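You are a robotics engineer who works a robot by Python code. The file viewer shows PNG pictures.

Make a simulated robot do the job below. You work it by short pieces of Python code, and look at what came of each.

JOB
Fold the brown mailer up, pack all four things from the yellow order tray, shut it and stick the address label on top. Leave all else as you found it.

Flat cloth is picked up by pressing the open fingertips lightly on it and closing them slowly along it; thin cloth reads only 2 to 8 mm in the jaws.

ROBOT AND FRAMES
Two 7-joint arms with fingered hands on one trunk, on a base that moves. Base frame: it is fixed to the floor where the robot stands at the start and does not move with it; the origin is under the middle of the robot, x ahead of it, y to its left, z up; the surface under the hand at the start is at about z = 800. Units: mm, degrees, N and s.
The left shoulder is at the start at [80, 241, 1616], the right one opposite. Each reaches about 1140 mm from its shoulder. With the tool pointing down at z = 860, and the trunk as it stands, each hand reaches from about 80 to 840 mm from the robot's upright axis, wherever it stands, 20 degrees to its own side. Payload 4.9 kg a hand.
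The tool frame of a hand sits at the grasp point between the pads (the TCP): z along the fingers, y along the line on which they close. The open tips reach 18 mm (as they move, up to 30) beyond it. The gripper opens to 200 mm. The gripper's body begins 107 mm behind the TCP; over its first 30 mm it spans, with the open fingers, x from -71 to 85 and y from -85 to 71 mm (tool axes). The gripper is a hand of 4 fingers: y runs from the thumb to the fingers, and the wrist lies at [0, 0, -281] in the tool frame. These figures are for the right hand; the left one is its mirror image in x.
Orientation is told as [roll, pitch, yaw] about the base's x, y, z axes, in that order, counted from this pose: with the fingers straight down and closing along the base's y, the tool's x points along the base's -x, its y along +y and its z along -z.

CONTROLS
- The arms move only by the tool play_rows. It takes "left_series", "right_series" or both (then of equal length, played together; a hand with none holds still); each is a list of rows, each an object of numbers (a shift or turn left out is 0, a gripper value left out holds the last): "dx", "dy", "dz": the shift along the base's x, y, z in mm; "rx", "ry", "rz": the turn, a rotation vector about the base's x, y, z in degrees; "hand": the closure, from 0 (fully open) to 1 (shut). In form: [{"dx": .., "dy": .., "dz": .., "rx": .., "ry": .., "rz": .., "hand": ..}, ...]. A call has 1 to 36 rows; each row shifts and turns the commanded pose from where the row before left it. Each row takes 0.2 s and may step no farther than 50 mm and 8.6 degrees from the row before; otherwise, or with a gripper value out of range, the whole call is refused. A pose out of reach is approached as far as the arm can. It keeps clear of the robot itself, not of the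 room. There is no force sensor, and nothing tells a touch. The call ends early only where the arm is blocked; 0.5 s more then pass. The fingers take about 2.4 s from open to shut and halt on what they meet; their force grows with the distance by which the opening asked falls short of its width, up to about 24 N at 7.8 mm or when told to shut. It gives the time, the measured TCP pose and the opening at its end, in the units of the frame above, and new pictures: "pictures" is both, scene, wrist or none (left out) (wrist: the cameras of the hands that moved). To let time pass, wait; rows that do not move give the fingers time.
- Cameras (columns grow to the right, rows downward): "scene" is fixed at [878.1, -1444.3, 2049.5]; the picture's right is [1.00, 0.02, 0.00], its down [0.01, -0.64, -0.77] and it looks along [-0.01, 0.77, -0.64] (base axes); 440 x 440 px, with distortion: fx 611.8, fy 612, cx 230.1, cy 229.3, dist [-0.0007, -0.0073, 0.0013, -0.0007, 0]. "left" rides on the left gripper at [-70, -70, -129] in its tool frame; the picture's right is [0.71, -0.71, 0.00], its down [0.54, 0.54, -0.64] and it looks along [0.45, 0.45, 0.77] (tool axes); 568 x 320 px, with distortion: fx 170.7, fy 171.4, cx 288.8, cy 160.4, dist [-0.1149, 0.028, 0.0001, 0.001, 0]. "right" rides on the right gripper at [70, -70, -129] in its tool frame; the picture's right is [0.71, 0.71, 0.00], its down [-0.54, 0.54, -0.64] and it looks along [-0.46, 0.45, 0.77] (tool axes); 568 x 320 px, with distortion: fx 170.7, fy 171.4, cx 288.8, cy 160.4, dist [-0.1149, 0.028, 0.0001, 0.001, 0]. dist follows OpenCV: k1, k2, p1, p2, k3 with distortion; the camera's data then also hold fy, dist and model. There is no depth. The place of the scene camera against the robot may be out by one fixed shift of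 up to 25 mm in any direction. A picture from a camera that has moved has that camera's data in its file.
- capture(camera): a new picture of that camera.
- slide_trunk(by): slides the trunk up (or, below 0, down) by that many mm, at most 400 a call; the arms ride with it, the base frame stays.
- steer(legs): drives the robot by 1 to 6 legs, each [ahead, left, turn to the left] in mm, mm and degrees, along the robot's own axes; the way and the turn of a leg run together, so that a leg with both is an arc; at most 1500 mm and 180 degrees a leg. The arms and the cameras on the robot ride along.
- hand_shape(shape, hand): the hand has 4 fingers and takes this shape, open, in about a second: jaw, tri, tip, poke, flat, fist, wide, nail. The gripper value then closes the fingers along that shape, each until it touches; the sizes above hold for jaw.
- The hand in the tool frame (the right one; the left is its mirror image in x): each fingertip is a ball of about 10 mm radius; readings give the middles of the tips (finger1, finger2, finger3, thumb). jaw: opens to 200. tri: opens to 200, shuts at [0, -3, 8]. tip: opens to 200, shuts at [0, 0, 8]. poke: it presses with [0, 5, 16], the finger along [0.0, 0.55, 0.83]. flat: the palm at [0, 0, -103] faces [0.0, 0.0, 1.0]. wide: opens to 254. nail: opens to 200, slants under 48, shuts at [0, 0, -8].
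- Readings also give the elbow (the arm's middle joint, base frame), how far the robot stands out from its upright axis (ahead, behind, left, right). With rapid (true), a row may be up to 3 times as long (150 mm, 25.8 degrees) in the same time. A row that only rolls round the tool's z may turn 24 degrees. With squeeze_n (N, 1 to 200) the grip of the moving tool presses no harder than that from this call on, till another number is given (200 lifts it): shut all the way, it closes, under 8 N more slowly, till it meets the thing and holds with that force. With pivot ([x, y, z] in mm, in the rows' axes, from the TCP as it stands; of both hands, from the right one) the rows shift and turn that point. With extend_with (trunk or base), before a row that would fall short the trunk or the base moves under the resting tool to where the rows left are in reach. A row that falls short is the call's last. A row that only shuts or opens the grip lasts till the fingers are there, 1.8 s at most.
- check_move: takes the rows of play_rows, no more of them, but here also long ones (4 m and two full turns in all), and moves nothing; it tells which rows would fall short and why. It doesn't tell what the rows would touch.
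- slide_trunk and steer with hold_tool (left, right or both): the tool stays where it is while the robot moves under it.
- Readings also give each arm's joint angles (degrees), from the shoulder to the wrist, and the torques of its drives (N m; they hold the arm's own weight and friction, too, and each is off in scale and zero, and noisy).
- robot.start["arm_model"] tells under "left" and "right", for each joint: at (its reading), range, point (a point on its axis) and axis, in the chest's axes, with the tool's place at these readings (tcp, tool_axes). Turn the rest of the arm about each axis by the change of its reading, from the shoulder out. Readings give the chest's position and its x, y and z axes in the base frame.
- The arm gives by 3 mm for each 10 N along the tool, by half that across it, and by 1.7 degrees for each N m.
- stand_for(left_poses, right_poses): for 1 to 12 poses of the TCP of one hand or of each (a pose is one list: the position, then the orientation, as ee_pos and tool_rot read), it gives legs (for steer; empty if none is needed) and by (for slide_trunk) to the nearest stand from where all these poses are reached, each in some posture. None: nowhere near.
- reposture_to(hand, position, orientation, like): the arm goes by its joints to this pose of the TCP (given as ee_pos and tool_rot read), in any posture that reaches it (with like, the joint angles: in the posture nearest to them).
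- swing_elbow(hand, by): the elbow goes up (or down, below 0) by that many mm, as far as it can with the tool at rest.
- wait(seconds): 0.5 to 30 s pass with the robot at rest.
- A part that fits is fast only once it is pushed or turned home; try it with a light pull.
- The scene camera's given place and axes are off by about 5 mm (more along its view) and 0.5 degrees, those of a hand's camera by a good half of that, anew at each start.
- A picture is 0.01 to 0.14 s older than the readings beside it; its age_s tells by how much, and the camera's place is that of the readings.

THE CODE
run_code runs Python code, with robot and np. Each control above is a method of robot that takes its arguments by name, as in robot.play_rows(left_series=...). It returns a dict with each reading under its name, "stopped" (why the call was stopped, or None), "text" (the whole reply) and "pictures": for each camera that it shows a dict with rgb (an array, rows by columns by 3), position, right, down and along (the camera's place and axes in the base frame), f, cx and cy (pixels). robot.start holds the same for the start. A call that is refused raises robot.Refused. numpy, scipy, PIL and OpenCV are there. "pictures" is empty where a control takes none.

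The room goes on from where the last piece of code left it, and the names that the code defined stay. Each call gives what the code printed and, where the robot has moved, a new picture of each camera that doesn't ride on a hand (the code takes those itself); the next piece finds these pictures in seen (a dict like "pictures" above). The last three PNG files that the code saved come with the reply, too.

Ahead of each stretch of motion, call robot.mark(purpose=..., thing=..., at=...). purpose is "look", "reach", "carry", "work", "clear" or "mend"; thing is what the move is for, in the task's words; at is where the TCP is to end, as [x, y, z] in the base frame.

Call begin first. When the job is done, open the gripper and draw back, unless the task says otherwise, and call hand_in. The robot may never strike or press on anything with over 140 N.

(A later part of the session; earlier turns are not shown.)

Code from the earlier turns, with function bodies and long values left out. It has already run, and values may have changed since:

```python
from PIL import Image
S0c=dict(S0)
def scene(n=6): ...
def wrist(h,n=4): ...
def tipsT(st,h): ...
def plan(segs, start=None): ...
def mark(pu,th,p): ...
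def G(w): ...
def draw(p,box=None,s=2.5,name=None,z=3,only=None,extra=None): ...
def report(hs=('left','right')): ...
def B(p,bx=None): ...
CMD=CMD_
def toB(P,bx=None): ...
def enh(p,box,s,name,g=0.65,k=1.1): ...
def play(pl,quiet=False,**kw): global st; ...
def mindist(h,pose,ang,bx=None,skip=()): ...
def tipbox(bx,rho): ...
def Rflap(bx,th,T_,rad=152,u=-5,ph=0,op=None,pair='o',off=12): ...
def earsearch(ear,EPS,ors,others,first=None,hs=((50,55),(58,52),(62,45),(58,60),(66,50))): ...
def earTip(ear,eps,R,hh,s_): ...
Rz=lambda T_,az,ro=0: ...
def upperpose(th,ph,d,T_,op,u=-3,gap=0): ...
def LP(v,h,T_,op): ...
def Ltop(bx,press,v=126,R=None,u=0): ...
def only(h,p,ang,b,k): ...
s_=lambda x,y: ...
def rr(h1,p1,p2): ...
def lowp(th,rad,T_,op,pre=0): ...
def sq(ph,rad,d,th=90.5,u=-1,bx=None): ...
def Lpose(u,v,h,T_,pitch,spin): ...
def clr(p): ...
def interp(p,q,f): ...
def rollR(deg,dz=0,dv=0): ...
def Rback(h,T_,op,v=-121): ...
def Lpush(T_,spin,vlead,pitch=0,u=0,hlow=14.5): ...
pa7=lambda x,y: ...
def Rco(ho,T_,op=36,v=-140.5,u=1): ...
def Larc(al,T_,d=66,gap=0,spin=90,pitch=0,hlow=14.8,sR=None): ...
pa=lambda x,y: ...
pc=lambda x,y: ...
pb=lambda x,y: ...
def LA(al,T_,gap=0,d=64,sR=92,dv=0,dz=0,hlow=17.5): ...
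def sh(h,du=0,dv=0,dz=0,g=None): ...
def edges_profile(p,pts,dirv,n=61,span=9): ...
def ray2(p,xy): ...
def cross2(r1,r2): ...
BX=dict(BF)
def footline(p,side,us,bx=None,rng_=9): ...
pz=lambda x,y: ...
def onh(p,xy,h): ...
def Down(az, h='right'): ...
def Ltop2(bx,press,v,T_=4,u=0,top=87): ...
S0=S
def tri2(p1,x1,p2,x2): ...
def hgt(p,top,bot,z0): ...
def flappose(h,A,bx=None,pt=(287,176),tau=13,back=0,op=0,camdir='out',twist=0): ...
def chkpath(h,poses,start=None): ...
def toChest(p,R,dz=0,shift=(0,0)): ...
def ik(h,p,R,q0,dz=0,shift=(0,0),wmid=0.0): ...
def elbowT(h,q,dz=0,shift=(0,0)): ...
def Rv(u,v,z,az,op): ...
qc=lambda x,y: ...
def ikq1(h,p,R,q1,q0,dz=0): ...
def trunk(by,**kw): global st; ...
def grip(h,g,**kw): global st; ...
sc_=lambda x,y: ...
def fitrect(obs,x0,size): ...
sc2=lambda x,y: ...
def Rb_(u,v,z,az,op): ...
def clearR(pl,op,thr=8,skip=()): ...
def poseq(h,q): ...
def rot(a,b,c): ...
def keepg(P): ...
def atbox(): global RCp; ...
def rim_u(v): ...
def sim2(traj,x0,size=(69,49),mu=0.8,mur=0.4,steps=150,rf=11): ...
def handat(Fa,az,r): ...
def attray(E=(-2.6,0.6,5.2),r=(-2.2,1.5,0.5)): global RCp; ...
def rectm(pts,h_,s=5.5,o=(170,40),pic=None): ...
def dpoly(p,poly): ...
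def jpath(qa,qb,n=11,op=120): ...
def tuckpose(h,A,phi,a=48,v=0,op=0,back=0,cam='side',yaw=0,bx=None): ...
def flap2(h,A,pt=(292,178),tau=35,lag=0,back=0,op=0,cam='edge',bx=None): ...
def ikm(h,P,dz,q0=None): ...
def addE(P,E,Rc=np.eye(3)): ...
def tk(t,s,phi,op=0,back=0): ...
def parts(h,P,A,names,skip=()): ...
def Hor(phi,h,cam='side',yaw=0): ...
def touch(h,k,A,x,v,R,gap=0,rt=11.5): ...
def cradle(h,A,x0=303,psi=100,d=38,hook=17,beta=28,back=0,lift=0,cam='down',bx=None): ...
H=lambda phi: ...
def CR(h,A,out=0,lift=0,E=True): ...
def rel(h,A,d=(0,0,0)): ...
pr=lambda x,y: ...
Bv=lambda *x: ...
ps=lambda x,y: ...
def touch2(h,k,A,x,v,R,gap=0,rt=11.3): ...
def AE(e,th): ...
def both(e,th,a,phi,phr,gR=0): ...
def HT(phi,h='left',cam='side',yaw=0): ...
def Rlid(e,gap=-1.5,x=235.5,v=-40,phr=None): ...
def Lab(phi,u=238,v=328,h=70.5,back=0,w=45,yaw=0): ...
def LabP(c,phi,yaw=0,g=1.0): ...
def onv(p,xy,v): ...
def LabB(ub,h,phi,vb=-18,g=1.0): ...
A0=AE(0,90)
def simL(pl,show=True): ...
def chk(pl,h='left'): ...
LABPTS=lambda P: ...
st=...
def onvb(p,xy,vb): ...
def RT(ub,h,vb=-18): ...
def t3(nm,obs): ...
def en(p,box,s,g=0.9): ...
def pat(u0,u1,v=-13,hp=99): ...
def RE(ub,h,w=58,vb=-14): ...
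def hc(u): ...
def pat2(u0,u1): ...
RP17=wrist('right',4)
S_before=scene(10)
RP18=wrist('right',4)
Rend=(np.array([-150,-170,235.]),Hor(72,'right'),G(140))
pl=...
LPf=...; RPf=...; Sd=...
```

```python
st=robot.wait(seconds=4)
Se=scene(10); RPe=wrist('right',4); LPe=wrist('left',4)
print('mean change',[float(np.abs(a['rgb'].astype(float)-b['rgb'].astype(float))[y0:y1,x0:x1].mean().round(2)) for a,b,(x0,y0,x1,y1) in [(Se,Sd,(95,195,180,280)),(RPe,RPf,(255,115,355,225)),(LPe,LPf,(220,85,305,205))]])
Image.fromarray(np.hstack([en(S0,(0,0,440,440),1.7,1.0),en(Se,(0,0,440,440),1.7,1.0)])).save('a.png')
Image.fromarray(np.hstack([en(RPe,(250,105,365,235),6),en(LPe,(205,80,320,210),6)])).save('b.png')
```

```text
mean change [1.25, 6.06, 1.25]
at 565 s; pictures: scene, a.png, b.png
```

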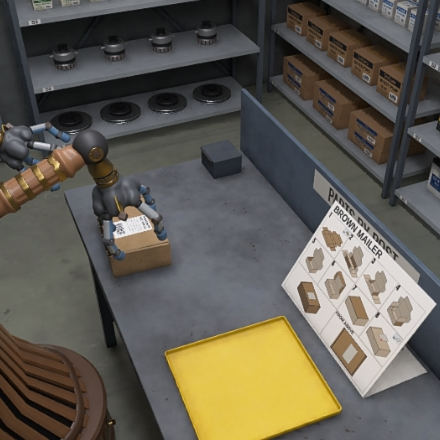

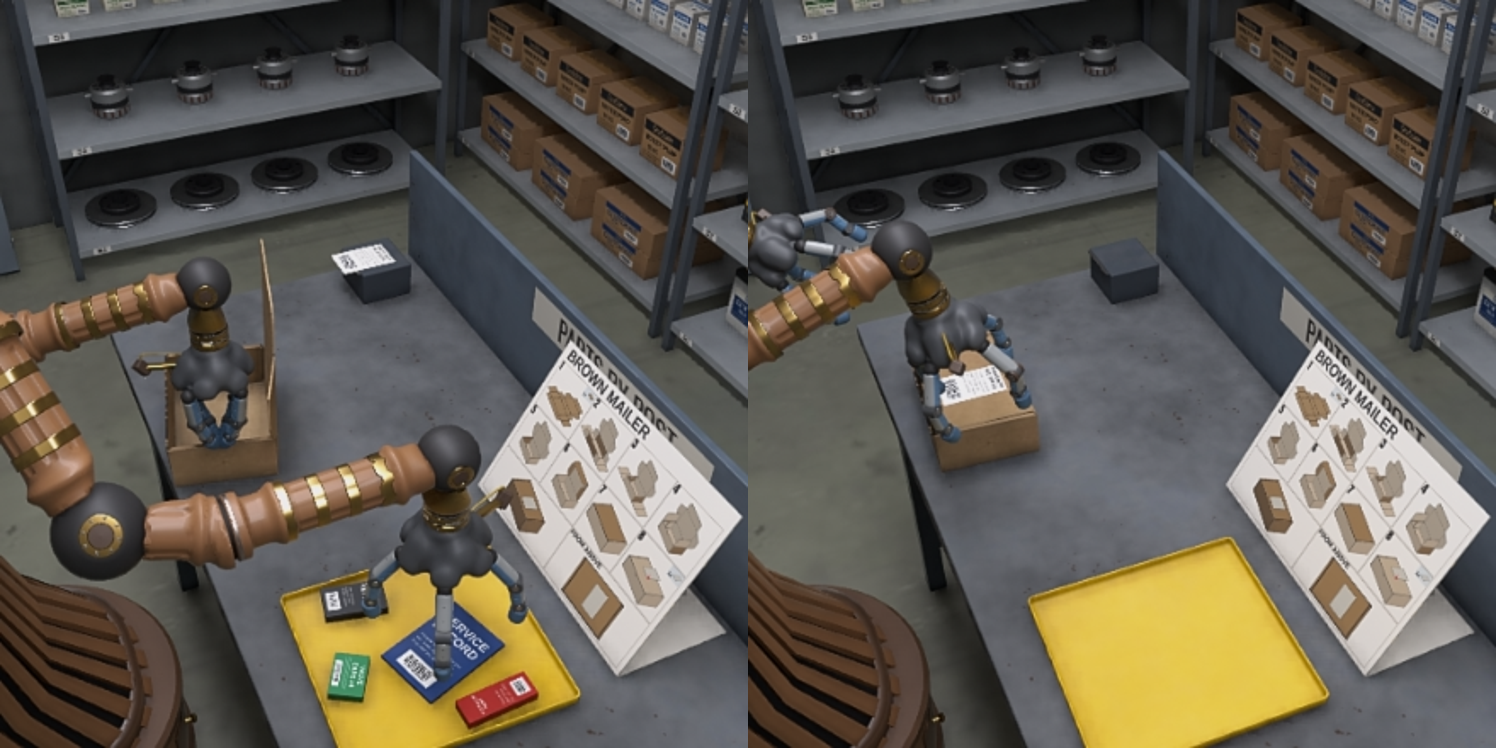

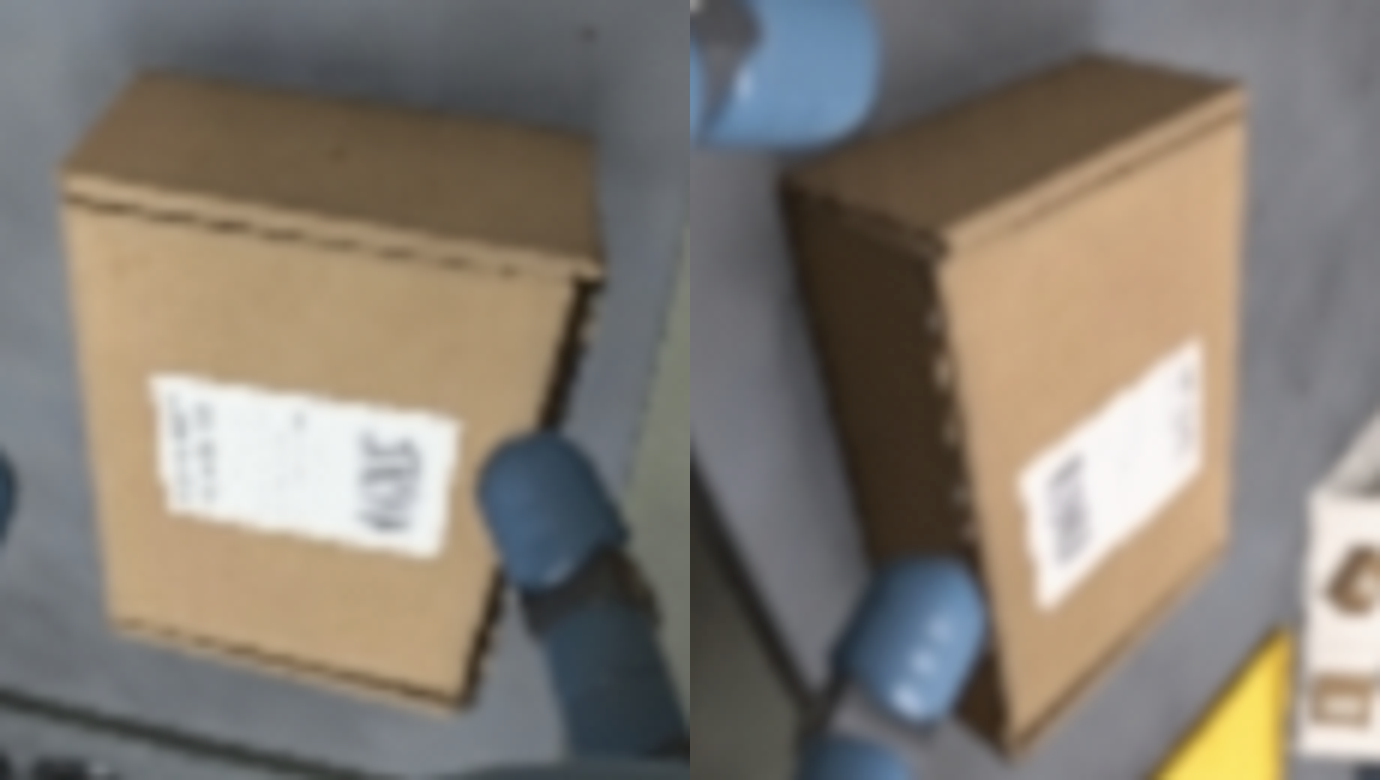

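```python
P0=robot.start['pictures'].get('scene') or S0c
Image.fromarray(np.hstack([en(P0,(0,0,440,440),1.7,1.0),en(Se,(0,0,440,440),1.7,1.0)])).save('a.png')
a=RPe['rgb'].astype(float)[115:225,255:355]; b=RPf['rgb'].astype(float)[115:225,255:355]; print('right cam gain',a.mean()/b.mean(),'residual',np.abs(a-b*a.mean()/b.mean()).mean())
```

```text
right cam gain 0.9537427022198847 residual 1.2110910599053861
at 565 s; pictures: a.png
```

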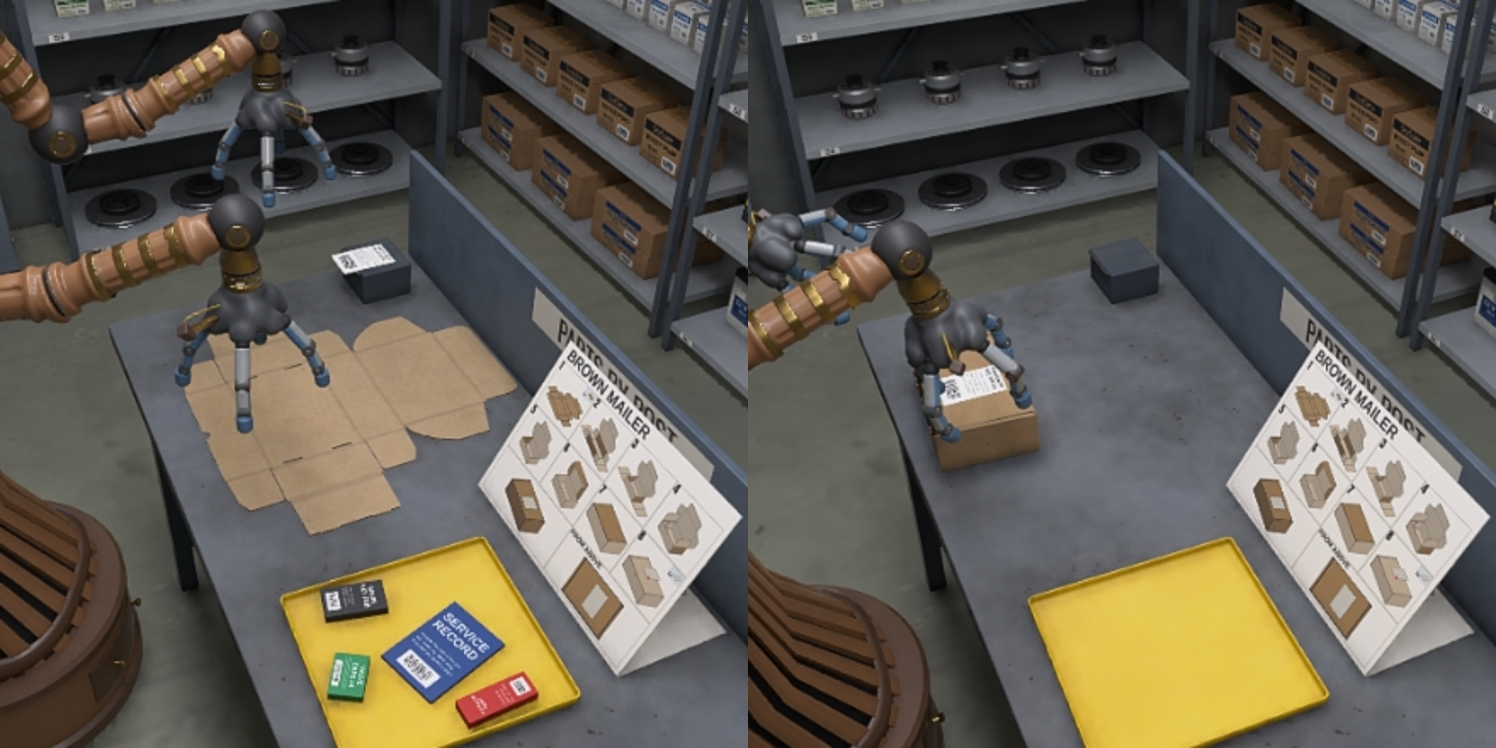

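Request:
hand_in()

```text
Handed in.
```

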